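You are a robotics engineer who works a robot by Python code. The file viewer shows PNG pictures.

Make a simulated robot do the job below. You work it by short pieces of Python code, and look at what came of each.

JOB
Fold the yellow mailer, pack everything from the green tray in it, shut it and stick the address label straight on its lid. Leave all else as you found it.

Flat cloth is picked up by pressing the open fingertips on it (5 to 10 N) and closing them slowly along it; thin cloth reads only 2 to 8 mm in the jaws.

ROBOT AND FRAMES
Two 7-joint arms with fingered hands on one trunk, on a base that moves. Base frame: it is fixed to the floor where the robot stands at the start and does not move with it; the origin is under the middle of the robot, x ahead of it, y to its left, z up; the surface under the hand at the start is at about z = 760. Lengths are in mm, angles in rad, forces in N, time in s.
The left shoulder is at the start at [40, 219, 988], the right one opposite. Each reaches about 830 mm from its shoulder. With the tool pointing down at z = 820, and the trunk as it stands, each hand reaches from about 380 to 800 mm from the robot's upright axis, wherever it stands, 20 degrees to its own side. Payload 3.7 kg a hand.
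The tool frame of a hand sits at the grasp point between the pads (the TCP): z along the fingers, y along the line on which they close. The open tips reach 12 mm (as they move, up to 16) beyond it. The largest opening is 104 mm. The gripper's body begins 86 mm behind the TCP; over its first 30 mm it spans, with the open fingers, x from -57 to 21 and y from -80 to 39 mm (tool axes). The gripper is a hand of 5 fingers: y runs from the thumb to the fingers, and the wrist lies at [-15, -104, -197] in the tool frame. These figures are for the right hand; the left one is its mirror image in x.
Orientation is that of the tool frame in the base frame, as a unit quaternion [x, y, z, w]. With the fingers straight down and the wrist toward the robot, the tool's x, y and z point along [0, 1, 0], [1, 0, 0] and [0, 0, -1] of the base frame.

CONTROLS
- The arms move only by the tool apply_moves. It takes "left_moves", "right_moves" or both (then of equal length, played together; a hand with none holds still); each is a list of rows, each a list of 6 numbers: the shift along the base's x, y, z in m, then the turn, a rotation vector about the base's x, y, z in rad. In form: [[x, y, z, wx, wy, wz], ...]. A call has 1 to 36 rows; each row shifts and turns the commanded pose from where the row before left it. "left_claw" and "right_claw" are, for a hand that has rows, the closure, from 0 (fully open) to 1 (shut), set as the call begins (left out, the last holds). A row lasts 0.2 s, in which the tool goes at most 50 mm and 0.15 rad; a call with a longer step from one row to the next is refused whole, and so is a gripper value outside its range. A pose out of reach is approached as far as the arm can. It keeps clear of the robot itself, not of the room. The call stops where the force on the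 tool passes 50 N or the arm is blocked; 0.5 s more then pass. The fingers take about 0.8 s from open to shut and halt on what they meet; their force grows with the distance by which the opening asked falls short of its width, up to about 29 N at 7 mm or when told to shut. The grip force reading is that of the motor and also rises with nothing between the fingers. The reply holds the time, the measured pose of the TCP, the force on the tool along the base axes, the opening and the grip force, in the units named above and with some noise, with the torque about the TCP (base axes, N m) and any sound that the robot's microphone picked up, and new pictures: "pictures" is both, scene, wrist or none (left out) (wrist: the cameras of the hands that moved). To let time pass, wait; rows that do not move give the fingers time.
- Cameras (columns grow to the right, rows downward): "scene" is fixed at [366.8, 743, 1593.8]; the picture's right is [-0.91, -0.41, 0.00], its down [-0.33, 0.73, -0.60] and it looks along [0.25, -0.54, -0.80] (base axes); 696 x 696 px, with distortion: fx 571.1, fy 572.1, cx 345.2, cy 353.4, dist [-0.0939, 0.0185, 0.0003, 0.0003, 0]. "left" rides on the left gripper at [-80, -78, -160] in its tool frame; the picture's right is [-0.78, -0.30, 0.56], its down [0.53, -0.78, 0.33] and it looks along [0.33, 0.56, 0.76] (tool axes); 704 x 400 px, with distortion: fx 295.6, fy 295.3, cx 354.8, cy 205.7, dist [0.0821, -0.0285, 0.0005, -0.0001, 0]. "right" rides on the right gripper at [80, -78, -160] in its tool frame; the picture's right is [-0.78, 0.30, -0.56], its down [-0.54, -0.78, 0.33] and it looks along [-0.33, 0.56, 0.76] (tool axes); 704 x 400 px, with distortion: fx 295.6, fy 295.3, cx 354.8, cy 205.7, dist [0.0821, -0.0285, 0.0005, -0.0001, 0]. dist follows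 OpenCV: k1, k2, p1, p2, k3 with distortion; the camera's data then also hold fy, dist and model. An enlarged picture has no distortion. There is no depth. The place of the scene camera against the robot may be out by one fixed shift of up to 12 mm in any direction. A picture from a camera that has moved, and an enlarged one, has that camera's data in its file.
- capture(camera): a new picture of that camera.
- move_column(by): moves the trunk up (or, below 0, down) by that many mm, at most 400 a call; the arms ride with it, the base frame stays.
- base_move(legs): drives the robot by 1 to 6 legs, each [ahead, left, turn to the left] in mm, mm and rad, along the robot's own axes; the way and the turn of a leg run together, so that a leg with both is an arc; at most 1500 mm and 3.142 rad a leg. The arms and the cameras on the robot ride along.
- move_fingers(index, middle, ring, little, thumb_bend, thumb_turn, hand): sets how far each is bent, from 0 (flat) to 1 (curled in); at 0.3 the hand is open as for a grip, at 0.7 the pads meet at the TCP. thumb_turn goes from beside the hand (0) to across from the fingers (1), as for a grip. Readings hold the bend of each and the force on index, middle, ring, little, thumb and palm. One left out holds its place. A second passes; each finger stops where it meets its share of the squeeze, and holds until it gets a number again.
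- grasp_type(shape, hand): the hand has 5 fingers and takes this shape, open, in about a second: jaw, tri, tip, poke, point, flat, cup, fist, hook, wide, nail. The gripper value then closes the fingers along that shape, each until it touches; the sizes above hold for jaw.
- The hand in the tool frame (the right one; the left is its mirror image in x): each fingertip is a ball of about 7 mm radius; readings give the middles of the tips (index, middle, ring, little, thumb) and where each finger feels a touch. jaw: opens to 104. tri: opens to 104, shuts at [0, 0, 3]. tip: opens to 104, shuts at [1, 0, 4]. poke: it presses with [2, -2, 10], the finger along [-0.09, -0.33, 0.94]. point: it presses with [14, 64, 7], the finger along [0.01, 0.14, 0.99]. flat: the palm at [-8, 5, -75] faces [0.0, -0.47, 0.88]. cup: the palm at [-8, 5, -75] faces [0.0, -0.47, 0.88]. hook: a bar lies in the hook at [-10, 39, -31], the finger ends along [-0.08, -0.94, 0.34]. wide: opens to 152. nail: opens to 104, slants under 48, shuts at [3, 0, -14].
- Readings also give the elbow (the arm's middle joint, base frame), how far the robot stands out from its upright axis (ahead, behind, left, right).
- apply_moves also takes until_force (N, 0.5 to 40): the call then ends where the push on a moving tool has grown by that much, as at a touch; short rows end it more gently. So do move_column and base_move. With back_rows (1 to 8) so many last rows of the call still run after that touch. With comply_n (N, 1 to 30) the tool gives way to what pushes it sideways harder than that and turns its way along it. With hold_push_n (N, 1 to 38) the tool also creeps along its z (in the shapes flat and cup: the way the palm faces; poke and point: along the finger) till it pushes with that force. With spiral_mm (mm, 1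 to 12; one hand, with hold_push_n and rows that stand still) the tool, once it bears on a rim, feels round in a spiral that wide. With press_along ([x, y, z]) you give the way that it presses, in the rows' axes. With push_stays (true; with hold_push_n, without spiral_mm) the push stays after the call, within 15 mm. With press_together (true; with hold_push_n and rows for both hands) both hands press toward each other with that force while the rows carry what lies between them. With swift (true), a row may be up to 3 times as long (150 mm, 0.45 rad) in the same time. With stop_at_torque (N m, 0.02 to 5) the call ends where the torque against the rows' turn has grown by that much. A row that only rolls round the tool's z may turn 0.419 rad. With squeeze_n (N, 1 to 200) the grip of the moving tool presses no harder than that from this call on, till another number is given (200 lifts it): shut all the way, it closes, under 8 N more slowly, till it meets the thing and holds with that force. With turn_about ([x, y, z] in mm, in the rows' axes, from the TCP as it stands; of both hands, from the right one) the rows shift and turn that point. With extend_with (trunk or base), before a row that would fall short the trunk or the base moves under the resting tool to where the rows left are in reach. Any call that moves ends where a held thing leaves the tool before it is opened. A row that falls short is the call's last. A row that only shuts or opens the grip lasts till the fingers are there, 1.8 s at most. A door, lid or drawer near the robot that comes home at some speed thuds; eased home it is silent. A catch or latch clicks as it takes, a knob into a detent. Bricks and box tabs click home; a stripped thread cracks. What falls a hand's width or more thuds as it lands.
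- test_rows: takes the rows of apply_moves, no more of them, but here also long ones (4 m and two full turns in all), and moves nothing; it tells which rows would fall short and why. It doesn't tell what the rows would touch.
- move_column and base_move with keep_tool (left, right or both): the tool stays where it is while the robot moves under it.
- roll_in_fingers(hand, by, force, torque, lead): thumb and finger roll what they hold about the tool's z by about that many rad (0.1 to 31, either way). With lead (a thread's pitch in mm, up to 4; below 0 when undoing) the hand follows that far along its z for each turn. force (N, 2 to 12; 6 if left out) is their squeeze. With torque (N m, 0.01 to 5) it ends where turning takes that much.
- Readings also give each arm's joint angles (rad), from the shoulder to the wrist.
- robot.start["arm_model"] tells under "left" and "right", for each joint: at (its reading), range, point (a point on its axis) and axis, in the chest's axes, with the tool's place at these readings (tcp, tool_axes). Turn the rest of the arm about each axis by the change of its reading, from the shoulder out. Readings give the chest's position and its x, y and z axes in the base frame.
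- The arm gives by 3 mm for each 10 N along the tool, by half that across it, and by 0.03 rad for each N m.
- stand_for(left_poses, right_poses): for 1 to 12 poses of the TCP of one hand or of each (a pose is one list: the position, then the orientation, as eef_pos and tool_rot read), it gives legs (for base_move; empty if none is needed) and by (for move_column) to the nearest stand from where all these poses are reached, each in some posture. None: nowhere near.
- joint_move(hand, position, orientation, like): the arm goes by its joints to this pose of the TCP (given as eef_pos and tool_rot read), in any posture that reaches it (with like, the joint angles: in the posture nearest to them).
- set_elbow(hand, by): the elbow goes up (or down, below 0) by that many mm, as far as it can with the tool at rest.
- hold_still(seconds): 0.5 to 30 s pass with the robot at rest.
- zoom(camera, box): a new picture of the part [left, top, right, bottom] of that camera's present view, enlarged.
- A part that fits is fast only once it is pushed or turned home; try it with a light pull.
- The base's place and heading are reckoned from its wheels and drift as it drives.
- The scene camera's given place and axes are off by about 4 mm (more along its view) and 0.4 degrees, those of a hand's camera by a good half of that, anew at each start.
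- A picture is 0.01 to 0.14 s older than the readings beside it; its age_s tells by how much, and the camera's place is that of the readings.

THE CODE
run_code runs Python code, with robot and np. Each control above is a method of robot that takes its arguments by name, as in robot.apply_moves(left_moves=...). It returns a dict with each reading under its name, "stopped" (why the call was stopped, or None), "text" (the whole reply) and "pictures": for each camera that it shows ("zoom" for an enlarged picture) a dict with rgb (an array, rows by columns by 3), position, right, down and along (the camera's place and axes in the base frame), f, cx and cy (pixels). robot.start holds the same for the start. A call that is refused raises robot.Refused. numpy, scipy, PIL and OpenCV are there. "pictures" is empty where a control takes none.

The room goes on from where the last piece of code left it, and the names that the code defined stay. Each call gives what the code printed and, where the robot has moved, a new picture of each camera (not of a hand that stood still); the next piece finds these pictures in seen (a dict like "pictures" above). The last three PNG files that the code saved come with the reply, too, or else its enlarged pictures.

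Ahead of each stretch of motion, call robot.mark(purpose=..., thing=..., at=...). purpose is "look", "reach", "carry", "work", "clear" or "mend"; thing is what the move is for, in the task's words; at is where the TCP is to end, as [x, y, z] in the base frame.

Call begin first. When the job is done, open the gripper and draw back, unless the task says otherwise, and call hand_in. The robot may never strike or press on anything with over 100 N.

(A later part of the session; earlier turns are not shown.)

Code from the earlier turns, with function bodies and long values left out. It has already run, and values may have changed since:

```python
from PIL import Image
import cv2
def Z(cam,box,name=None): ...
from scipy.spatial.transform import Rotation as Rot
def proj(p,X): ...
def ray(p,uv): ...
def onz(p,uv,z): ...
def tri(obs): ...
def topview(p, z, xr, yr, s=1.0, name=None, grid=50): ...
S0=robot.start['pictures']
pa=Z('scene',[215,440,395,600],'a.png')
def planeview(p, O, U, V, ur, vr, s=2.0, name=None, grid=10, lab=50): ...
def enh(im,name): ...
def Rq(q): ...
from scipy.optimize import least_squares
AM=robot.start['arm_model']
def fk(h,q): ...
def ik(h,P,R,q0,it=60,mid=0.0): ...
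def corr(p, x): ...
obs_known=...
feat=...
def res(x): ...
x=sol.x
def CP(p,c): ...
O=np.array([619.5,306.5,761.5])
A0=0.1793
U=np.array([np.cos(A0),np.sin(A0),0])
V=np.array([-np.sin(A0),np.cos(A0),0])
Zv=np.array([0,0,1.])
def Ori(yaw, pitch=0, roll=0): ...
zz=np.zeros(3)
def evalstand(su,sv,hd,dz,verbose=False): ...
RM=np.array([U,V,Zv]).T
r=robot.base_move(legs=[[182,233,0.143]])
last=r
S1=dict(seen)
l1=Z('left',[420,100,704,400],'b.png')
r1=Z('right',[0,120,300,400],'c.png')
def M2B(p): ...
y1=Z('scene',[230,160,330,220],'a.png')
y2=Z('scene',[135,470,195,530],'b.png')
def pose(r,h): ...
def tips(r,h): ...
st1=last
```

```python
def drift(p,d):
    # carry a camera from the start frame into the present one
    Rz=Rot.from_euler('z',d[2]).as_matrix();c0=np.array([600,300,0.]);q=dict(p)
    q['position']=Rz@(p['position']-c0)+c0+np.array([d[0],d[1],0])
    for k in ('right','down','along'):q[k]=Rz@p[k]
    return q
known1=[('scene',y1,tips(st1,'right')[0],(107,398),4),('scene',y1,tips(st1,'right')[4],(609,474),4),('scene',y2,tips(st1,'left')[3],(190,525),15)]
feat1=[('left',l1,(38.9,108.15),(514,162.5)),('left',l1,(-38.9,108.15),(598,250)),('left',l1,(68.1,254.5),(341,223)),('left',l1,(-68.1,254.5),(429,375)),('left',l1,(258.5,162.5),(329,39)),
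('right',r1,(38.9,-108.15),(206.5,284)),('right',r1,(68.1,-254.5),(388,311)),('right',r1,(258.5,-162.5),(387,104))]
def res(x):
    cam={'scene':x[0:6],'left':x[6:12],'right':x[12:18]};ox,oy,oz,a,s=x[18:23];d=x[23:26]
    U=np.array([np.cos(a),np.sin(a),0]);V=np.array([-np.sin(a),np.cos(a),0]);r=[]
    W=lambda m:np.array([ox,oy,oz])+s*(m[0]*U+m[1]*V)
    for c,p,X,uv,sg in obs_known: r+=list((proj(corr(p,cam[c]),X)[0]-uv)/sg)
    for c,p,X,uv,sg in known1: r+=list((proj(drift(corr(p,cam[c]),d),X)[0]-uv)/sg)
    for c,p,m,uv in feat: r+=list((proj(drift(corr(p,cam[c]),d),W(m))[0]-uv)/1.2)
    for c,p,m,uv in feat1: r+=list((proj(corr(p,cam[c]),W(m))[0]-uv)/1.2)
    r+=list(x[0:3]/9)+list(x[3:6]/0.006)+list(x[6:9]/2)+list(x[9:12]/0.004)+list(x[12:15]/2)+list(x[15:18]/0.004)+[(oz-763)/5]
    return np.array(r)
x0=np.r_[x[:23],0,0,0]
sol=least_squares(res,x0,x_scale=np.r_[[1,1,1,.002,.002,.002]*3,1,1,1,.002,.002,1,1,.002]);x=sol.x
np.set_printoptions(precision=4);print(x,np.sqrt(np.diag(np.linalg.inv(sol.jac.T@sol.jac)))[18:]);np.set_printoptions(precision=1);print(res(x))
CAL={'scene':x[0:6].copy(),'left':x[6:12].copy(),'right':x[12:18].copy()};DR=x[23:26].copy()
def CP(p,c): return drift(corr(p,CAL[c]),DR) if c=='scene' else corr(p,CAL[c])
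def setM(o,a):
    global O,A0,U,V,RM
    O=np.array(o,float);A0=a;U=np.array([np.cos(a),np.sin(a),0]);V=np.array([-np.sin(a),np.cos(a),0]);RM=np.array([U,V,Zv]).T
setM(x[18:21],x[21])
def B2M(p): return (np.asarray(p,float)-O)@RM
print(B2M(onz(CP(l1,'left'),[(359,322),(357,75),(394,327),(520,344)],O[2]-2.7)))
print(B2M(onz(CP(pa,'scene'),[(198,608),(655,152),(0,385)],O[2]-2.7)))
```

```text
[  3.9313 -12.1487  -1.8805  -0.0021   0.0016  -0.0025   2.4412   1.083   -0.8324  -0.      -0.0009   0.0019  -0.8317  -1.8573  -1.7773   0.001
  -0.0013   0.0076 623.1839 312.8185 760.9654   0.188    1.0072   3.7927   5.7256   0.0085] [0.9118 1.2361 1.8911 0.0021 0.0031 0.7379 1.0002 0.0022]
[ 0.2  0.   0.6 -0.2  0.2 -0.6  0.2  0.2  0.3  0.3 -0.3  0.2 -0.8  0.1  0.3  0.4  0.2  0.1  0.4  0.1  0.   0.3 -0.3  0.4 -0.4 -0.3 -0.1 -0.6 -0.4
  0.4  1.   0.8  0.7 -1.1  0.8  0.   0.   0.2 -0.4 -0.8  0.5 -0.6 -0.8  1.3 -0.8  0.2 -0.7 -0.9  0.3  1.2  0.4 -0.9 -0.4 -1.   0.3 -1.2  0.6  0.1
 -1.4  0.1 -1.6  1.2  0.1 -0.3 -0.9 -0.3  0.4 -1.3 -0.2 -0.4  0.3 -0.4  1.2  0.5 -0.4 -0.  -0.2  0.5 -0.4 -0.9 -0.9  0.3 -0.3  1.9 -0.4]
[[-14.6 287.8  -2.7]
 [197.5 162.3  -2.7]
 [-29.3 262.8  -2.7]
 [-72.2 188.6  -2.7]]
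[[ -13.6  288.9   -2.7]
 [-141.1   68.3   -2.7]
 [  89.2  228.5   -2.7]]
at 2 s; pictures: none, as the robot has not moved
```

```python
def chest(r): return np.array(r['chest position']),np.array(r['chest axes']).T
def ikB(h,P,R,q0=None,r=None,mid=0.15,it=40):
    r=r or last;c,Rc=chest(r)
    if q0 is None:q0=r[h+'_joint angles']
    q,ep,er,pts=ik(h,Rc.T@(P-c),Rc.T@R,q0,it=it,mid=mid);return q,ep,er,pts@Rc.T+c
def show(r,hs=('left','right')):
    print('t',r['time'],'stopped',r['stopped'])
    for h in hs:
        P,R=pose(r,h)
        print(h,'tcpM',B2M(P),'F(M)',np.array(r[h+'_ft_force'])@RM,'w',r[h+'_grip_width'],'ff',r[h+'_finger forces'],'q',r[h+'_joint angles'],'idxM',B2M(tips(r,h)[0]))
    for l in r['text'].split('\n'):
        if not any(l.startswith(k) for k in ('time','left_','right_','trunk','robot x','stands','chest')): print('>>',l)
Pt=M2B([-17,-35,110]);Rt=RM@Ori(88)
qt,ep,er,pts=ikB('right',Pt,Rt,[1.3,0.8,-0.9,1.9,1.6,-1.5,-0.3]);print(qt*100,ep)
robot.mark(purpose="reach",thing="yellow mailer",at=list(np.round(Pt)))
try:
    r=robot.joint_move(hand='right',position=list(Pt),orientation=list(Rot.from_matrix(Rt).as_quat()),like=list(qt));last=r;show(r)
except robot.Refused as e: print('refused',e)
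```

```text
[ 143.6   56.1 -112.1  170.5  178.4 -137.5  -44.4] 0.0005499066826114946
t 8.5 stopped None
left tcpM [ 27.6 259.3 224.7] F(M) [ 0.3 -0.9 -0.2] w 103.7 ff [0.0, 0.0, 0.0, 0.0, 0.0, 0.0] q [1.386, 0.808, -0.583, 1.909, 1.124, -2.009, 0.723] idxM [ 84.8 250.5 221. ]
right tcpM [-16.1 -34.9 109.7] F(M) [0.  0.1 0. ] w 103.6 ff [0.0, 0.0, 0.0, 0.0, 0.0, 0.0] q [1.398, 0.548, -1.073, 1.712, 1.752, -1.407, -0.435] idxM [-20.5  23.8 106.2]
at 9 s; pictures: scene, right
```

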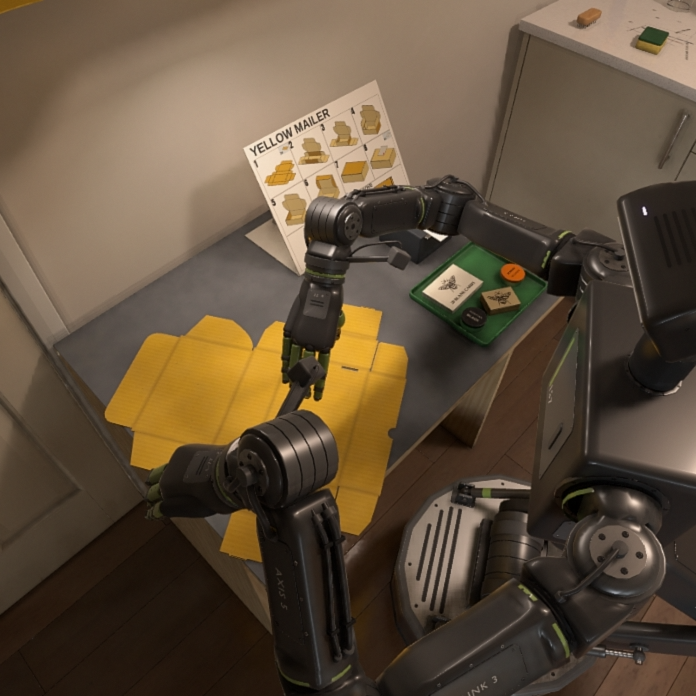

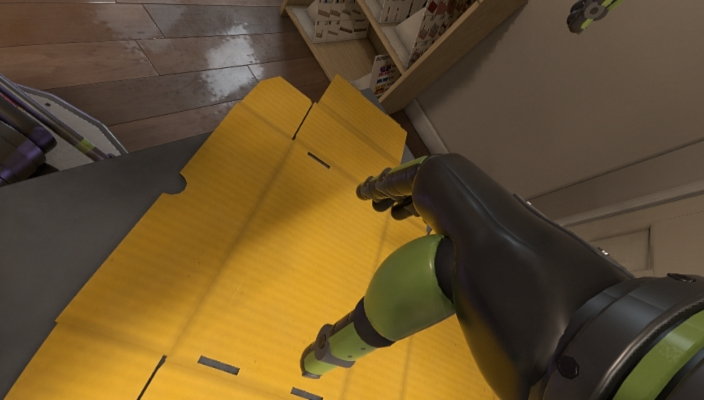

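```python
from scipy.spatial.transform import Slerp
from scipy.interpolate import CubicSpline
def plan(h,wps,tip=zz,start=None,wmax=0.65,acc=450.,spline=False,frame='M'):
    """wps: (tip position, orientation, speed) ; returns TCP poses in base frame, one a row (first = start)"""
    P0,Rs=start if start is not None else pose(last,h)
    tip=np.asarray(tip,float)
    ps=[P0+Rs@tip];Rl=[Rs];vs=[]
    for p,R,v in wps:
        ps.append(M2B(p) if frame=='M' else np.asarray(p,float));Rl.append(Rl[-1] if R is None else (RM@R if frame=='M' else R));vs.append(v)
    ps=np.array(ps);rots=Rot.from_matrix(np.array(Rl))
    L=np.array([max(np.linalg.norm(ps[i+1]-ps[i]),100*(rots[i+1]*rots[i].inv()).magnitude(),1e-3) for i in range(len(vs))]);S=np.r_[0,np.cumsum(L)]
    s=np.linspace(0,S[-1],600)
    pp=CubicSpline(S,ps,bc_type='natural')(s) if spline and len(S)>2 else np.stack([np.interp(s,S,ps[:,k]) for k in range(3)],-1)
    rr=Slerp(S,rots)(np.clip(s,0,S[-1]));tc=pp-rr.apply(tip)
    seg=np.clip(np.searchsorted(S,(s[1:]+s[:-1])/2)-1,0,len(vs)-1);ds=s[1]-s[0]
    dt=np.maximum.reduce([np.linalg.norm(np.diff(pp,axis=0),axis=1)/np.array(vs)[seg],np.linalg.norm(np.diff(tc,axis=0),axis=1)/235,(rr[1:]*rr[:-1].inv()).magnitude()/wmax,np.full(599,1e-6)])
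    v=ds/dt;v[0]=min(v[0],40);v[-1]=min(v[-1],30)
    for i in range(1,599):v[i]=min(v[i],np.sqrt(v[i-1]**2+2*acc*ds))
    for i in range(597,-1,-1):v[i]=min(v[i],np.sqrt(v[i+1]**2+2*acc*ds))
    T=np.r_[0,np.cumsum(ds/v)];n=max(1,int(np.ceil(T[-1]/0.2)))
    return dict(h=h,T=T/T[-1],tc=tc,rr=rr,n=n)
def sample(pl,n=None,delay=0,total=None):
    n=n or pl['n'];total=total or n+delay
    t=np.clip((np.arange(total+1)-delay)/n,0,1)
    P=np.stack([np.interp(t,pl['T'],pl['tc'][:,k]) for k in range(3)],-1);R=Slerp(pl['T'],pl['rr'])(t)
    return P,R
def rows_of(P,R):
    return [[float(a) for a in np.r_[(P[i+1]-P[i])/1000,(R[i+1]*R[i].inv()).as_rotvec()]] for i in range(len(P)-1)]
def check(pl,verbose=False):
    P,R=sample(pl);h=pl['h'];q=np.array(last[h+'_joint angles']);lo,hi=np.array(AM[h]['range']).T;m=9;ez=1e9;e=0
    for p,r in zip(P,R):
        q,ep,er,pts=ikB(h,p,r.as_matrix(),q,mid=0.05,it=10);m=min(m,(q-lo).min(),(hi-q).min());ez=min(ez,pts[3][2]);e=max(e,ep)
        if verbose:print(B2M(p),q*100,round(ep,1))
    print(h,'rows',pl['n'],'margin',round(m,2),'err',round(e,1),'elbow z',round(ez))
    rw=rows_of(P,R)
    if len(rw)<=36:print(robot.test_rows(**{h+'_moves':rw})['text'])
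LOG=[]
def run(*pls,purpose=None,thing=None,delay=None,quiet=False,**kw):
    global last
    delay=delay or {}
    tot=max(p['n']+delay.get(p['h'],0) for p in pls);rw={}
    for p in pls:
        d=delay.get(p['h'],0);P,R=sample(p,tot-d,d,tot);rw[p['h']+'_moves']=rows_of(P,R)
    if purpose: robot.mark(purpose=purpose,thing=thing,at=[float(a) for a in np.round(pls[0]['tc'][-1])])
    for i in range(0,tot,36):
        r=robot.apply_moves(**{k:v[i:i+36] for k,v in rw.items()},**kw);last=r;LOG.append(r)
        if r['stopped']:break
    if not quiet:show(last,[p['h'] for p in pls])
    return last
def call(f,hs=('left','right'),**kw):
    global last
    last=getattr(robot,f)(**kw);LOG.append(last);show(last,hs);return last
run(plan('right',[((-17,-35,17),Ori(88),130)]),purpose='reach',thing='yellow mailer',right_claw=0.5)
robot.mark(purpose='work',thing='yellow mailer',at=[float(a) for a in np.round(M2B((-17,-35,10)))])
r=call('apply_moves',hs=['right'],right_moves=[[0]*6]*6,hold_push_n=13,push_stays=True)
print(B2M(tips(r,'right')),r['right_fingertips'])
```

```text
t 10.0 stopped None
right tcpM [-16.6 -35.6  15.6] F(M) [-0.1 -0.3  0.7] w 46.5 ff [0.0, 0.0, 0.1, 0.0, 0.0, 0.0] q [1.232, 0.585, -1.159, 1.749, 1.634, -1.26, -0.515] idxM [-21.9  -4.7  11.8]
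>> right joints allow a turn about the tool's z of: [3.142, -2.618]
t 11.4 stopped None
right tcpM [-17.6 -34.5  13.2] F(M) [ 0.6 -1.2 13.4] w 52.5 ff [2.6, 3.6, 0.0, 0.0, 6.8, 0.0] q [1.225, 0.583, -1.159, 1.747, 1.627, -1.253, -0.517] idxM [-22.9  -1.    9. ]
>> right joints allow a turn about the tool's z of: [3.142, -2.618]
[[-22.9  -1.    9. ]
 [ -5.8  -1.5   9.1]
 [ 10.3  -0.9  14. ]
 [ 25.3  -0.9  26.2]
 [-18.3 -69.3  10.4]] [[6.5, 33.3, 4.3], [-10.6, 33.4, 4.2], [-26.7, 34.6, -0.6], [-41.7, 35.1, -12.7], [-0.4, -34.8, 2.8]]
at 11 s; pictures: scene, right
```

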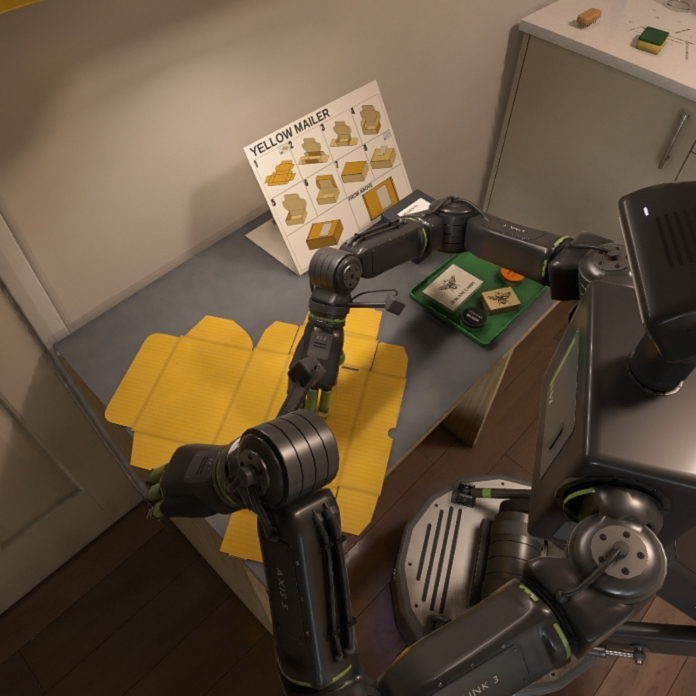

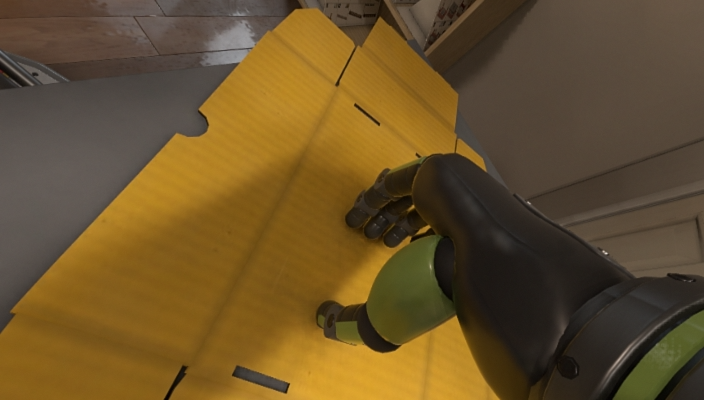

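```python
r2=seen['right']
feat2=[('right',r2,(-38.9,-108.15),(262,379.5)),('right',r2,(-38.9,108.15),(367,115)),('right',r2,(-68.1,254.5),(381,17))]
res0=res
def res2(x):
    cam={'scene':x[0:6],'left':x[6:12],'right':x[12:18]};ox,oy,oz,a,s=x[18:23]
    U=np.array([np.cos(a),np.sin(a),0]);V=np.array([-np.sin(a),np.cos(a),0]);r=list(res0(x))
    for c,p,m,uv in feat2: r+=list((proj(corr(p,cam[c]),np.array([ox,oy,oz])+s*(m[0]*U+m[1]*V))[0]-uv)/1.5)
    return np.array(r+[(oz-762.9)/0.5])
sol=least_squares(res2,x,x_scale=np.r_[[1,1,1,.002,.002,.002]*3,1,1,1,.002,.002,1,1,.002]);x=sol.x
np.set_printoptions(precision=4);print(x);np.set_printoptions(precision=1);print(res2(x)[-8:],(res2(x)**2).sum())
CAL={'scene':x[0:6].copy(),'left':x[6:12].copy(),'right':x[12:18].copy()};DR=x[23:26].copy();setM(x[18:21],x[21])
robot.mark(purpose='reach',thing='yellow mailer front wall',at=[float(a) for a in np.round(M2B((-133,116,-14)))])
r=call('grasp_type',hs=['left'],shape='point',hand='left');print(r['left_fingertips'],r['left_bend'])
Z('left',[130,100,480,400],'a.png');Z('scene',[120,400,300,580],'b.png')
```

```text
[  3.4574 -11.6744  -1.139   -0.0013   0.0025  -0.0028   2.1429   1.1827  -1.5878   0.0001  -0.0013   0.0021   0.8699  -1.6931  -2.7446   0.0014
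  -0.0047   0.0074 622.5148 313.1035 762.5808   0.1869   1.0056   3.8927   5.9856   0.0077]
[-0.1  1.2  0.4  0.2  0.2 -1.1 -0.6 -0.6] 43.771999588733195
t 13.0 stopped None
left tcpM [ 27.3 258.  224.6] F(M) [-0.3 -0.4  0.1] w 0.0 ff [0.1, 0.1, 0.0, 0.0, 0.1, 0.0] q [1.386, 0.806, -0.585, 1.908, 1.122, -2.007, 0.723] idxM [ 91.6 241.3 225.6]
[[-14.1, 64.9, -1.2], [10.0, -7.4, -54.5], [25.0, -10.6, -57.2], [37.7, -9.9, -60.8], [-17.4, 32.7, -26.9]] [0.27, 0.99, 0.96, 0.96, 0.97, 0.59]
at 13 s; pictures: scene, left, a.png, b.png
```

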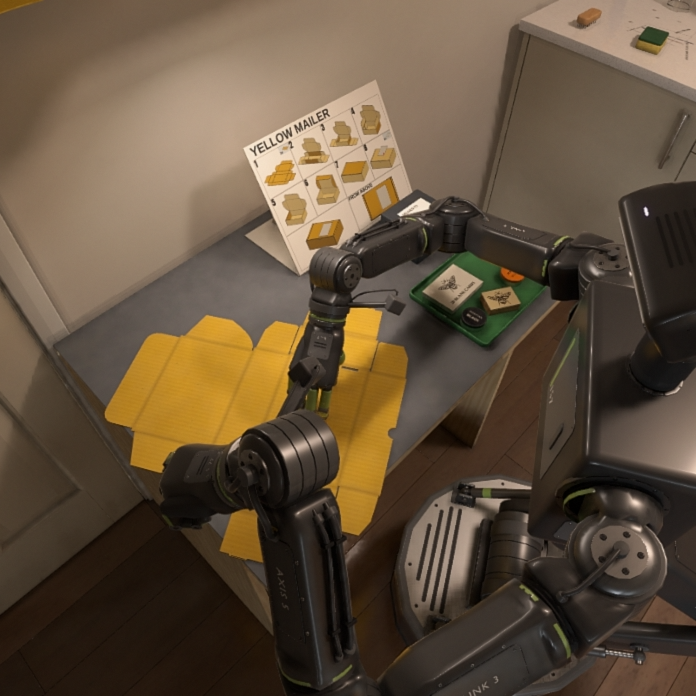

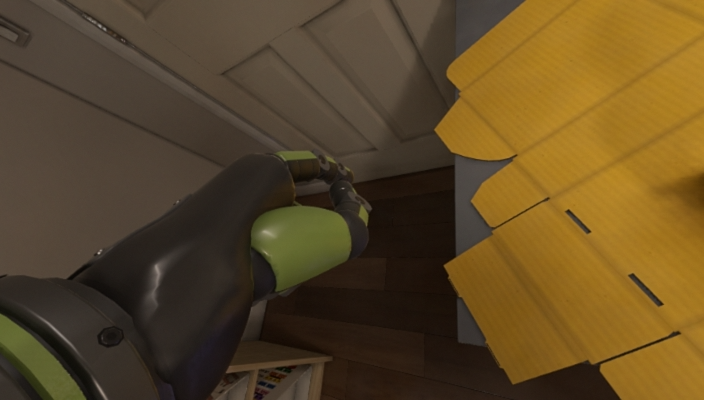

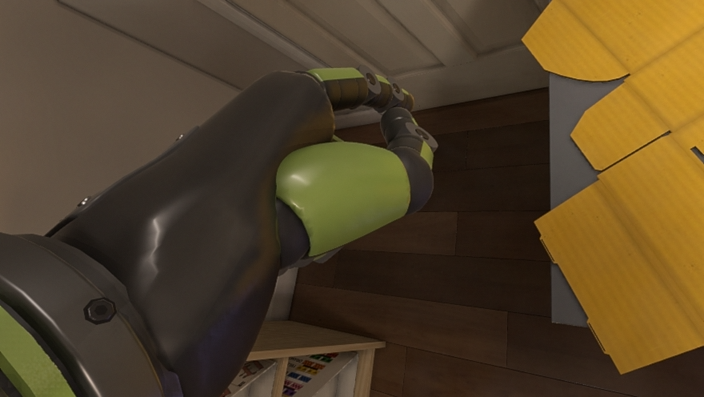

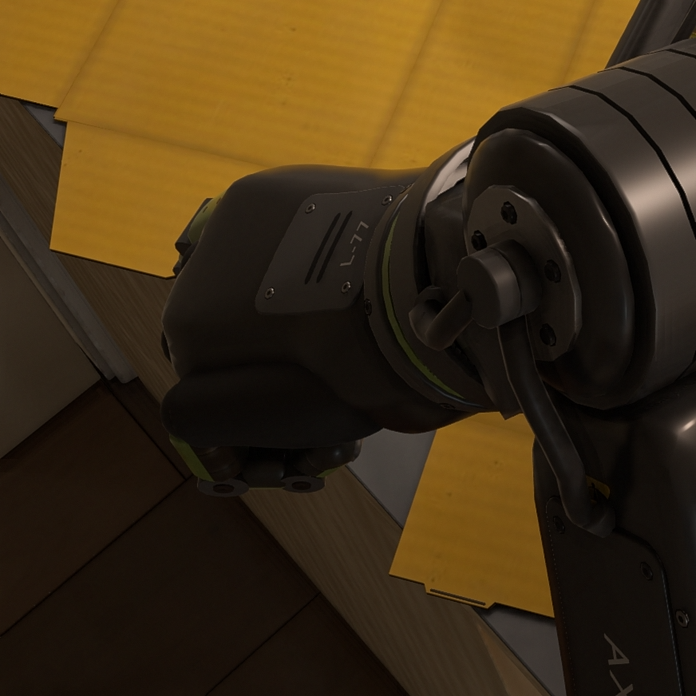

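```python
r=call('move_fingers',hs=['left'],index=0.0,hand='left');print(r['left_fingertips'],r['left_bend'])
ka=Z('left',[200,100,420,320],'a.png');kb=Z('scene',[100,420,240,560],'b.png')
```

```text
t 15.1 stopped None
left tcpM [ 27.4 257.8 226. ] F(M) [ 0.4 -0.5 -0.7] w 51.3 ff [0.1, 0.1, 0.1, 0.0, 0.0, 0.0] q [1.391, 0.803, -0.585, 1.906, 1.124, -2.011, 0.724] idxM [123.1 242.  250.5]
[[-11.9, 96.2, -24.7], [10.8, -7.2, -57.6], [24.7, -10.3, -62.1], [37.7, -9.4, -67.7], [-18.6, 30.8, -25.7]] [0.0, 1.0, 1.0, 1.0, 0.99, 0.87]
at 15 s; pictures: scene, left, a.png, b.png
```

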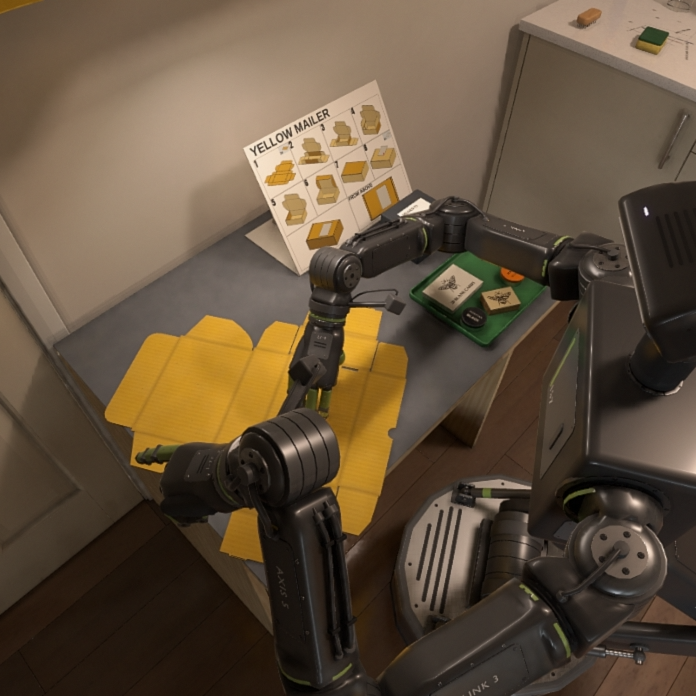

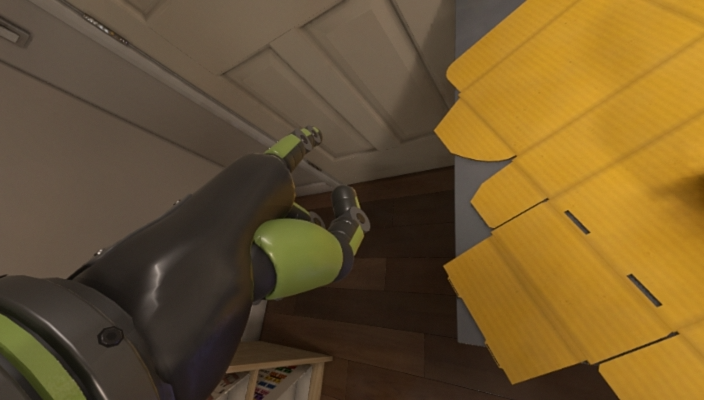

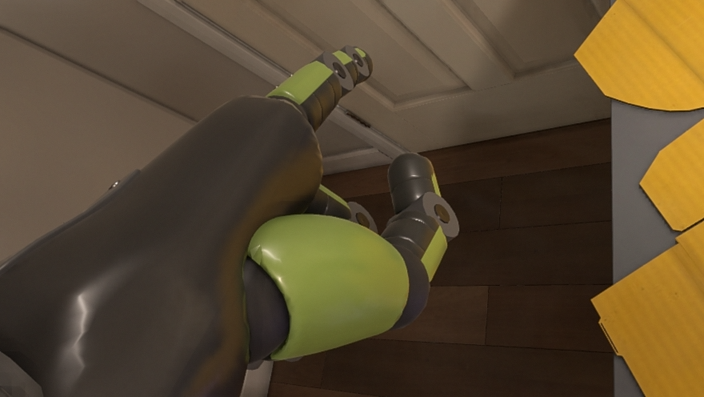

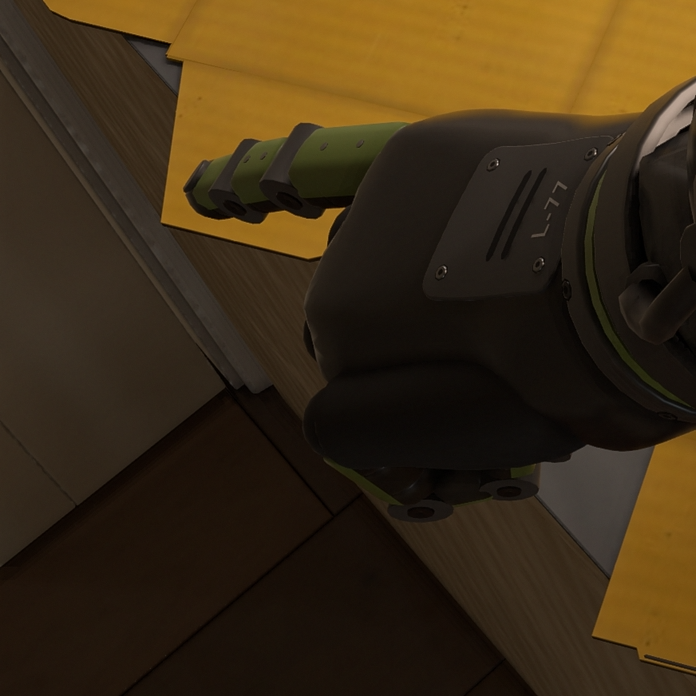

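```python
tipL=np.array([-11.9,96.2,-24.7]);tipR=tipL*[-1,1,1]
ZM=-1.3
def mir(poly): return [(u,-v) for u,v in poly]
PAN={'base':(None,None,None,[(-74.3,115.1),(74.3,115.1),(74.3,-115.1),(-74.3,-115.1)]),
 'F':('base',(-74.3,0),(0,1),[(-74.3,112.4),(-142,112.4),(-142,-112.4),(-74.3,-112.4)]),
 'B':('base',(74.3,0),(0,-1),[(74.3,112.4),(142.3,112.4),(142.3,-112.4),(74.3,-112.4)]),
 'lid':('B',(142.3,0),(0,-1),[(142.3,105.1),(286.6,105.1),(286.6,-105.1),(142.3,-105.1)]),
 'tuck':('lid',(286.6,0),(0,-1),[(286.6,100),(328,100),(344,93),(350,78),(350,-78),(344,-93),(328,-100),(286.6,-100)])}
earF=[(-77.6,112.4),(-77.6,178.5),(-81.5,181.8),(-124.2,181.8),(-137.2,157),(-140.3,112.4)];earB=[(-u,v) for u,v in earF]
dust=[(144.5,105.1),(146,114),(152,125),(161,135),(175,145),(190,154.5),(206,163.4),(260,163.4),(280.5,105.1)]
for s,n in ((1,'L'),(-1,'R')):
    f=(lambda p:p) if s>0 else mir
    PAN['eF'+n]=('F',(0,112.4*s),(s,0),f(earF));PAN['eB'+n]=('B',(0,112.4*s),(s,0),f(earB));PAN['d'+n]=('lid',(0,105.1*s),(s,0),f(dust))
    PAN['o'+n]=('base',(0,115.1*s),(s,0),f([(-75.4,115.1),(-75.4,183.5),(75.4,183.5),(75.4,115.1)]))
    PAN['b'+n]=('o'+n,(0,183.5*s),(s,0),f([(-71.5,183.5),(-71.5,190),(71.5,190),(71.5,183.5)]))
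    PAN['i'+n]=('b'+n,(0,190*s),(s,0),f([(-71.5,190),(-68.5,255.9),(68.5,255.9),(71.5,190)]))
def xf(name,ang):
    par,pt,ax,_=PAN[name]
    if par is None:return np.eye(3),np.zeros(3)
    Rp,tp=xf(par,ang);p=np.array([pt[0],pt[1],ZM]);Ri=Rot.from_rotvec(np.radians(ang.get(name,0))*np.array([ax[0],ax[1],0.])).as_matrix()
    return Rp@Ri,Rp@(p-Ri@p)+tp
def ppt(name,uv,ang,z=ZM):
    R,t=xf(name,ang);uv=np.atleast_2d(uv);return np.c_[uv,np.full(len(uv),z)]@R.T+t
def pdist(name,ang,X):
    R,t=xf(name,ang);Y=(X-t)@R;poly=np.array(PAN[name][3],np.float32)
    d=np.array([max(0,-cv2.pointPolygonTest(poly,(float(a),float(b)),True)) for a,b in Y[:,:2]])
    return np.hypot(d,Y[:,2]-ZM)-1.3
def chain(*pr,n=5):
    out=[]
    for (a,ra),(b,rb) in zip(pr[:-1],pr[1:]):
        for s in np.linspace(0,1,n):out.append(np.r_[np.array(a)*(1-s)+np.array(b)*s,ra*(1-s)+rb*s])
    return out
BODY=sum([chain(((x,28,-80),12),((x*.8+3,-35,-115),17)) for x in (-10,6,23)],[])+chain(((42,20,-88),12),((36,-35,-115),16))+[np.r_[15,-52,-128,40],np.r_[15,-75,-158,42],np.r_[15,-104,-197,62],np.r_[-80,-82,-166,24]]
HP={'index':np.array(chain(((-11,33,-75),9.5),(tipL,7),n=17)),
    'rest':np.array(BODY+chain(((-10,-28,-88),16),((-15,-15,-42),12),((-19,13,-22),9),((-18.6,30.8,-25.7),8))+sum([chain(((x,35,-78),9),((x,19,-36),8.5),((x,-5,-43),7.5)) for x in (10,26)],[])+chain(((43,25,-88),9),((41,14,-45),8.5),((39,-8,-52),7.5)))}
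def handpts(model,h,P,R):
    m=model.copy()
    if h=='right':m[:,0]*=-1
    return B2M(P+m[:,:3]@R.T),m[:,3]
TC=M2B([-14.3,288.3,-2.6]);an=A0-np.radians(30.4);TN=np.array([np.cos(an),np.sin(an),0]);TE=np.array([-np.sin(an),np.cos(an),0])
def tdist(X):
    Y=np.array([M2B(p) for p in X])-TC;d=np.c_[np.maximum(-Y@TN,0),np.maximum(Y@TE,0),np.maximum(Y[:,2],0)];return np.linalg.norm(d,axis=1)
def clear(h,p,R,ang,tip=None,model=HP,top=3):
    tip=(tipL if h=='left' else tipR) if tip is None else tip
    Rb=RM@R;P=M2B(p)-Rb@tip;s=''
    for k,m in model.items():
        X,r=handpts(m,h,P,Rb);ds={n:(pdist(n,ang,X)-r).min() for n in PAN};ds['table']=(tdist(X)-r).min()
        s+=' | '+k+': '+' '.join(f'{n} {d:.0f}' for n,d in sorted(ds.items(),key=lambda a:a[1])[:top])
    print(np.array(p),s)
def overlay(p,ang,name,names=None,scale=1):
    im=cv2.resize(p['rgb'],None,fx=scale,fy=scale,interpolation=cv2.INTER_CUBIC)
    for n in names or PAN:
        X=ppt(n,PAN[n][3],ang);X=np.concatenate([np.linspace(X[i],X[(i+1)%len(X)],8) for i in range(len(X))]);X=O+X@RM.T
        ok=((X-p['position'])@p['along'])>0.55*np.linalg.norm(X-p['position'],axis=1);uv=(proj(p,X)+.5)*scale-.5
        for i in range(len(uv)-1):
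            if ok[i] and ok[i+1]:cv2.line(im,tuple(np.round(uv[i]*16).astype(int).tolist()),tuple(np.round(uv[i+1]*16).astype(int).tolist()),(0,90,255),1,cv2.LINE_AA,4)
    Image.fromarray(im).save(name)
def under(name,uv,ang,off=8.4): return ppt(name,uv,ang,ZM-off)[0]
Rf=Ori(-62,8)
for p in [(-160,125,40),(-162,125,-15),(-145,120,-22),(-134,114,-22),(-134,114,-15)]: clear('left',p,Rf,{})
FW=[(15,(-133,106)),(30,(-131,98)),(45,(-130,94)),(60,(-129,93)),(75,(-129,93)),(90,(-129,93)),(103,(-129,93)),(115,(-129,93))]
for a,uv in FW: print(a,end=' ');clear('left',under('F',uv,{'F':a}),Rf,{'F':a})
overlay(CP(seen['left'],'left'),{},'a.png',scale=1.5)
pl1=plan('left',[((-165,150,50),Rf,200),((-160,124,-20),Rf,120),((-134,114,-22),Rf,60)],tipL)
check(pl1,True)
```

```text
[-160  125   40]  | index: eFL 38 F 38 table 54 | rest: eFL 55 F 83 iL 87
[-162  125  -15]  | index: eFL 18 F 19 table 38 | rest: eFL 37 iL 74 oL 78
[-145  120  -22]  | index: eFL 9 F 14 table 21 | rest: eFL 20 iL 56 oL 60
[-134  114  -22]  | index: eFL -0 table 8 F 10 | rest: eFL 8 iL 45 oL 48
[-134  114  -15]  | index: eFL -4 F 4 table 8 | rest: eFL 10 iL 46 oL 48
15 [-133.2  106.     5.8]  | index: eFL -6 F -4 table 6 | rest: eFL 6 oL 47 iL 48
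30 [-127.6   98.    19.8]  | index: F -5 eFL -4 table 15 | rest: eFL 3 table 45 F 45
45 [-119.6   94.    32.1]  | index: F -2 eFL -1 table 28 | rest: eFL 2 table 44 F 45
60 [-108.9   93.    41.9]  | index: F 0 eFL 2 table 37 | rest: eFL 2 table 45 F 47
75 [-96.6  93.   49.4]  | index: F 0 eFL 5 table 45 | rest: eFL 2 table 46 oL 47
90 [-82.7  93.   53.4]  | index: F 0 eFL 8 base 47 | rest: eFL 2 table 43 oL 46
103 [-70.2  93.   53.9]  | index: F 0 eFL 9 base 47 | rest: eFL 2 table 39 F 45
115 [-58.8  93.   51.8]  | index: F 0 eFL 10 base 45 | rest: eFL 2 table 33 oL 38
[ 27.4 257.8 226. ] [ 145.9   87.1  -70.1  189.6  119.4 -192.6   75.1] 0.0
[ 15.9 258.  216.8] [ 147.9   95.4  -76.7  195.5  127.2 -183.9   75.9] 0.0
[ -7.5 258.3 197.5] [ 143.8  107.3  -78.1  206.9  135.9 -172.1   73. ] 0.0
[-34.5 258.3 174.3] [ 136.   120.8  -76.9  218.7  143.9 -157.6   66.4] 0.0
[-60.4 257.7 151. ] [ 126.5  134.8  -75.3  228.8  151.  -141.    57. ] 0.0
[-85.3 256.4 127.8] [ 116.5  149.6  -75.6  237.2  157.6 -122.1   44.5] 0.0
[-109.2  254.4  104.6] [ 108.3  163.9  -80.   244.1  164.1 -102.3   28.6] 0.0
[-132.2  251.5   81.5] [102.9 175.6 -88.5 249.5 170.4 -84.8   9.4] 0.0
[-154.5  247.7   58.4] [ 99.8 183.6 -99.6 251.3 176.7 -71.4 -12.4] 9.3
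[-176.2  242.8   35.4] [  97.7  188.3 -111.8  251.3  182.8  -62.   -35.7] 22.2
[-195.   237.5   14.9] [  96.2  190.  -122.8  251.3  187.3  -56.4  -56.4] 29.9
[-196.3  230.    -5.7] [  90.3  185.  -126.9  251.3  174.3  -50.3  -51.4] 30.1
[-194.8  221.8  -27.8] [  83.7  178.1 -130.   251.3  155.3  -45.1  -39.2] 25.2
[-193.2  213.7  -49.7] [  78.8  170.7 -133.7  251.3  135.1  -41.9  -25.4] 15.8
[-187.2  208.6  -58.3] [  77.4  165.6 -133.8  251.3  127.2  -42.6  -18.7] 5.4
[-176.2  204.4  -59.1] [  77.9  161.1 -131.3  249.9  126.9  -45.7  -16.5] 0.0
[-166.6  200.7  -59.8] [  78.2  157.2 -129.2  247.6  126.9  -48.3  -15.1] 0.0
left rows 16 margin 0.0 err 30.1 elbow z 977
left hand would fall short: row 8, 9, 10, 11 (row 8: joint 4 at its end (1 is at the shoulder); short by 23.0 mm and 0.07 rad; another posture of the arm reaches the last pose; with extend_with the robot looks for a place from which the rows are in reach)
left fingertips at the last pose, as now bent (base frame): [[469.0, 400.0, 739.0], [419.0, 497.0, 758.0], [429.0, 510.0, 762.0], [438.0, 517.0, 767.0], [424.0, 447.0, 732.0]]
at 15 s; pictures: scene, a.png
```

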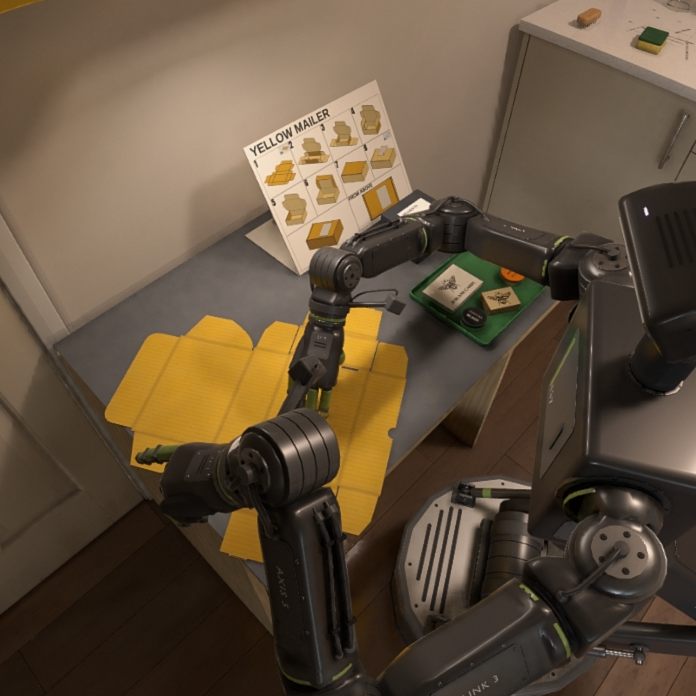

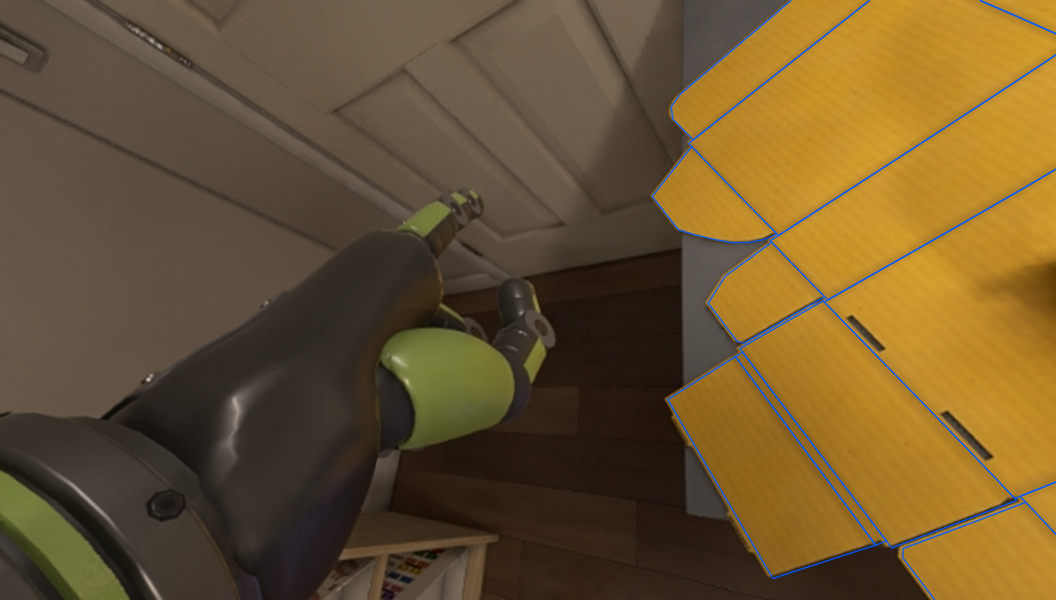

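```python
pl1=plan('left',[((-150,150,55),Ori(-76,0),200),((-160,124,-14),Ori(-75,3),120),((-152,118,-23),Ori(-73,5),70),((-135,112,-23),Ori(-67,6),50)],tipL)
check(pl1)
for p,R in [((-150,150,55),Ori(-76,0)),((-155,137,20),Ori(-76,2)),((-160,124,-14),Ori(-75,3)),((-152,118,-23),Ori(-73,5)),((-135,112,-23),Ori(-67,6))]: clear('left',p,R,{})
FW=[(4,(-135,110),-65,6),(15,(-133,102),-62,4),(30,(-131,95),-59,0),(45,(-130,90),-56,-4),(60,(-129,88),-54,-7),(75,(-129,88),-52,-10),(90,(-129,88),-52,-12),(100,(-129,88),-52,-13),(108,(-129,88),-52,-14)]
wp=[]
for a,uv,y,p in FW:
    print(a,end=' ');t=under('F',uv,{'F':a});clear('left',t,Ori(y,p),{'F':a});wp.append((t,Ori(y,p),55))
def endof(pl): return pl['tc'][-1],pl['rr'][-1].as_matrix()
pl2=plan('left',wp,tipL,start=endof(pl1))
P,R=sample(pl2);q=last['left_joint angles']
for p,r_ in zip(*sample(pl1)): q=ikB('left',p,r_.as_matrix(),q,mid=0.05,it=10)[0]
for p,r_ in zip(P,R): q,ep,_,_=ikB('left',p,r_.as_matrix(),q,mid=0.05,it=10);print(q*100,round(ep,1))
print(robot.test_rows(left_moves=rows_of(*sample(pl1))+rows_of(P,R))['text'])
```

```text
left rows 17 margin 0.08 err 0.0 elbow z 970
every row is in reach
left fingertips at the last pose, as now bent (base frame): [[469.0, 398.0, 738.0], [428.0, 499.0, 760.0], [438.0, 510.0, 765.0], [449.0, 516.0, 770.0], [428.0, 449.0, 733.0]]
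[-150  150   55]  | index: eFL 49 F 60 table 67 | rest: eFL 71 iL 81 bL 91
[-155  137   20]  | index: eFL 19 F 27 table 43 | rest: eFL 41 iL 57 bL 67
[-160  124  -14]  | index: eFL 15 F 17 table 36 | rest: eFL 21 iL 50 oL 55
[-152  118  -23]  | index: eFL 12 F 16 table 26 | rest: eFL 11 iL 44 oL 47
[-135  112  -23]  | index: eFL -1 table 8 F 9 | rest: eFL 3 iL 37 oL 39
4 [-135.4  110.    -5.4]  | index: eFL -7 F -2 table 7 | rest: eFL 6 iL 43 oL 44
15 [-133.2  102.     5.8]  | index: eFL -7 F -7 table 5 | rest: eFL 5 F 46 oL 47
30 [-127.6   95.    19.8]  | index: F -6 eFL -3 table 15 | rest: eFL 6 F 41 table 51
45 [-119.6   90.    32.1]  | index: F -3 eFL 3 table 28 | rest: eFL 10 F 40 table 58
60 [-108.9   88.    41.9]  | index: F -0 eFL 7 table 37 | rest: eFL 14 F 42 table 60
75 [-96.6  88.   49.4]  | index: F 0 eFL 10 table 45 | rest: eFL 19 F 45 table 64
90 [-82.7  88.   53.4]  | index: F 0 eFL 13 base 47 | rest: eFL 23 F 47 table 65
100 [-73.1  88.   54. ]  | index: F 0 eFL 15 base 47 | rest: eFL 25 F 49 table 65
108 [-65.4  88.   53.3]  | index: F 0 eFL 16 base 46 | rest: eFL 27 F 50 table 65
[  72.9  152.8 -116.5  242.8  144.7  -58.9  -33.5] 0.0
[  73.9  154.4 -114.5  245.9  143.1  -60.1  -27.6] 0.0
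[  75.5  155.  -112.1  249.4  139.4  -63.1  -18.5] 0.0
[  78.3  152.6 -108.8  251.3  132.1  -71.1   -3. ] 11.3
[  83.1  148.  -104.2  251.3  130.8  -83.9    9. ] 22.9
[  88.8  141.6 -100.   251.3  131.8  -97.9   19.4] 28.1
[  95.6  133.6  -96.8  251.3  134.3 -112.5   29. ] 26.5
[ 102.1  126.4  -95.5  251.3  137.7 -123.9   35. ] 17.8
[ 108.8  119.8  -95.7  251.3  141.1 -133.4   39.9] 7.0
[ 115.2  114.3  -97.3  249.7  144.2 -140.9   43.4] 0.0
[ 120.   110.7  -99.6  244.6  146.8 -144.5   42.2] 0.0
[ 124.1  107.8 -102.5  239.7  148.4 -146.7   40.5] 0.0
[ 127.6  105.2 -105.8  235.1  149.4 -148.3   38.9] 0.0
left hand would fall short: row 20, 21, 22, 23 (row 20: joint 4 at its end (1 is at the shoulder); short by 11.0 mm and 0.035 rad; another posture of the arm reaches the last pose; with extend_with the robot looks for a place from which the rows are in reach)
left fingertips at the last pose, as now bent (base frame): [[541.0, 388.0, 814.0], [487.0, 465.0, 871.0], [495.0, 477.0, 877.0], [505.0, 485.0, 881.0], [490.0, 425.0, 832.0]]
at 15 s; pictures: scene
```

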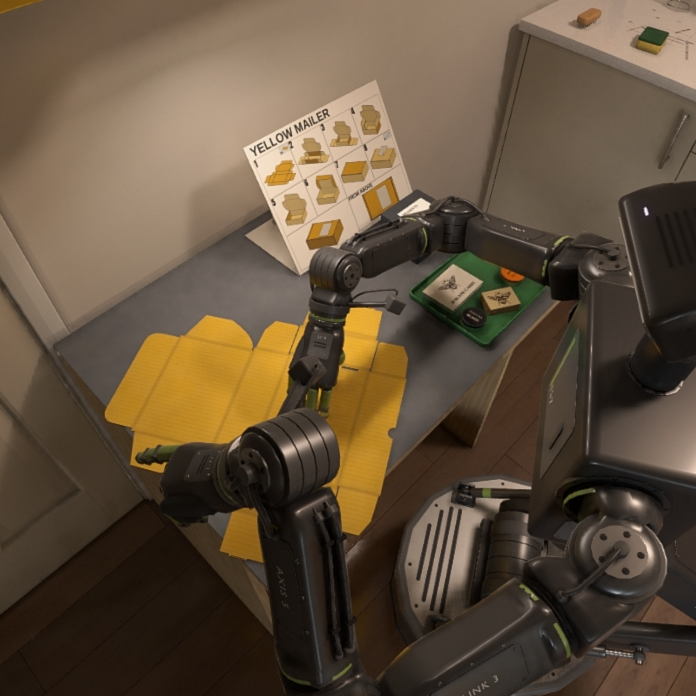

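```python
FW=[(4,(-135,110),-68,5),(15,(-133,104),-70,0),(30,(-131,98),-71,-6),(45,(-130,94),-71,-11),(60,(-129,92),-70,-15),(75,(-129,91),-68,-18),(90,(-129,90),-66,-20),(100,(-129,90),-65,-20),(108,(-129,90),-64,-20)]
wp=[]
for a,uv,y,p in FW:
    print(a,end=' ');t=under('F',uv,{'F':a});clear('left',t,Ori(y,p),{'F':a});wp.append((t,Ori(y,p),55))
pl2=plan('left',wp,tipL,start=endof(pl1))
P,R=sample(pl2);q=last['left_joint angles']
for p,r_ in zip(*sample(pl1)): q=ikB('left',p,r_.as_matrix(),q,mid=0.05,it=10)[0]
for p,r_ in zip(P,R): q,ep,_,_=ikB('left',p,r_.as_matrix(),q,mid=0.05,it=10);print(q*100,round(ep,1))
print(robot.test_rows(left_moves=rows_of(*sample(pl1))+rows_of(P,R))['text'])
```

```text
4 [-135.4  110.    -5.4]  | index: eFL -8 F -3 table 7 | rest: eFL 5 iL 38 oL 40
15 [-133.2  104.     5.8]  | index: eFL -8 F -6 table 5 | rest: eFL -0 oL 38 iL 39
30 [-127.6   98.    19.8]  | index: F -8 eFL -7 table 15 | rest: eFL 5 F 41 table 45
45 [-119.6   94.    32.1]  | index: F -7 eFL -2 table 28 | rest: eFL 10 F 38 table 57
60 [-108.9   92.    41.9]  | index: F -4 eFL 2 table 37 | rest: eFL 13 F 37 table 64
75 [-96.6  91.   49.4]  | index: F -1 eFL 6 table 45 | rest: eFL 18 F 39 table 69
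90 [-82.7  90.   53.4]  | index: F 0 eFL 10 base 47 | rest: eFL 21 F 42 table 72
100 [-73.1  90.   54. ]  | index: F 0 eFL 12 base 47 | rest: eFL 23 F 44 table 72
108 [-65.4  90.   53.3]  | index: F 0 eFL 13 base 46 | rest: eFL 25 F 46 table 71
[  72.9  152.8 -116.5  242.8  144.7  -58.9  -33.5] 0.0
[  75.2  152.9 -113.5  244.   148.4  -63.5  -33.5] 0.0
[  78.9  151.3 -109.6  244.8  151.4  -71.6  -31.5] 0.0
[  85.7  144.1 -103.8  244.7  153.2  -89.4  -25.1] 0.0
[  93.   136.1  -99.9  243.9  154.4 -105.9  -17.9] 0.0
[ 100.8  127.6  -97.9  242.   156.2 -120.9  -11.4] 0.0
[ 109.   119.6  -97.9  239.2  158.2 -133.6   -5.6] 0.0
[ 116.6  113.1  -99.6  235.8  159.8 -142.9   -0.5] 0.0
[ 123.7  107.8 -102.6  232.2  161.2 -149.6    4.1] 0.0
[ 130.2  103.6 -106.2  228.6  162.3 -154.2    8.1] 0.0
[ 135.5  100.5 -110.3  224.9  162.9 -156.4   10.8] 0.0
[ 139.    99.3 -113.8  221.7  162.9 -156.    11.4] 0.0
[ 141.4   98.7 -117.1  219.1  162.3 -154.5   11.8] 0.0
every row is in reach
left fingertips at the last pose, as now bent (base frame): [[541.0, 390.0, 814.0], [507.0, 472.0, 881.0], [519.0, 482.0, 886.0], [530.0, 487.0, 891.0], [500.0, 435.0, 839.0]]
at 15 s; pictures: scene
```

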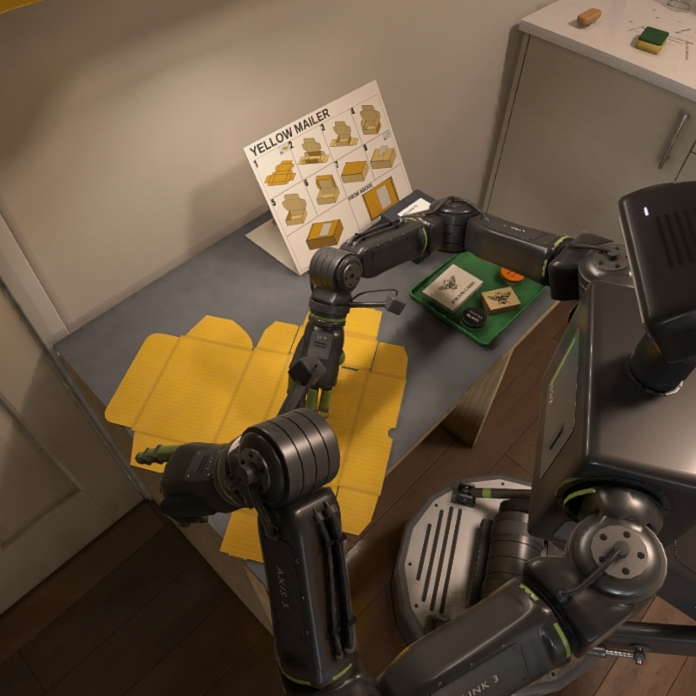

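```python
run(pl1,purpose='reach',thing='yellow mailer front wall');show(last,['right'])
Z('right',[180,0,460,160],'a.png')
```

```text
t 19.7 stopped None
left tcpM [-161.5  201.8  -58.4] F(M) [-0.5 -0.2  0.2] w 51.0 ff [0.3, 0.0, 0.1, 0.0, 0.0, 0.1] q [-0.237, 0.97, 0.07, 2.436, 1.349, -1.196, -0.459] idxM [-135.4  111.7  -23.6]
>> left joints allow a turn about the tool's z of: [3.84, -0.175]
t 19.7 stopped None
right tcpM [-17.3 -34.6  11.6] F(M) [-0.2 -0.6 13.5] w 51.8 ff [0.0, 5.1, 0.0, 0.0, 8.7, 0.0] q [1.225, 0.583, -1.159, 1.747, 1.628, -1.255, -0.522] idxM [-22.4  -1.7   8.7]
>> left joints allow a turn about the tool's z of: [3.84, -0.175]
at 20 s; pictures: scene, left, a.png
```

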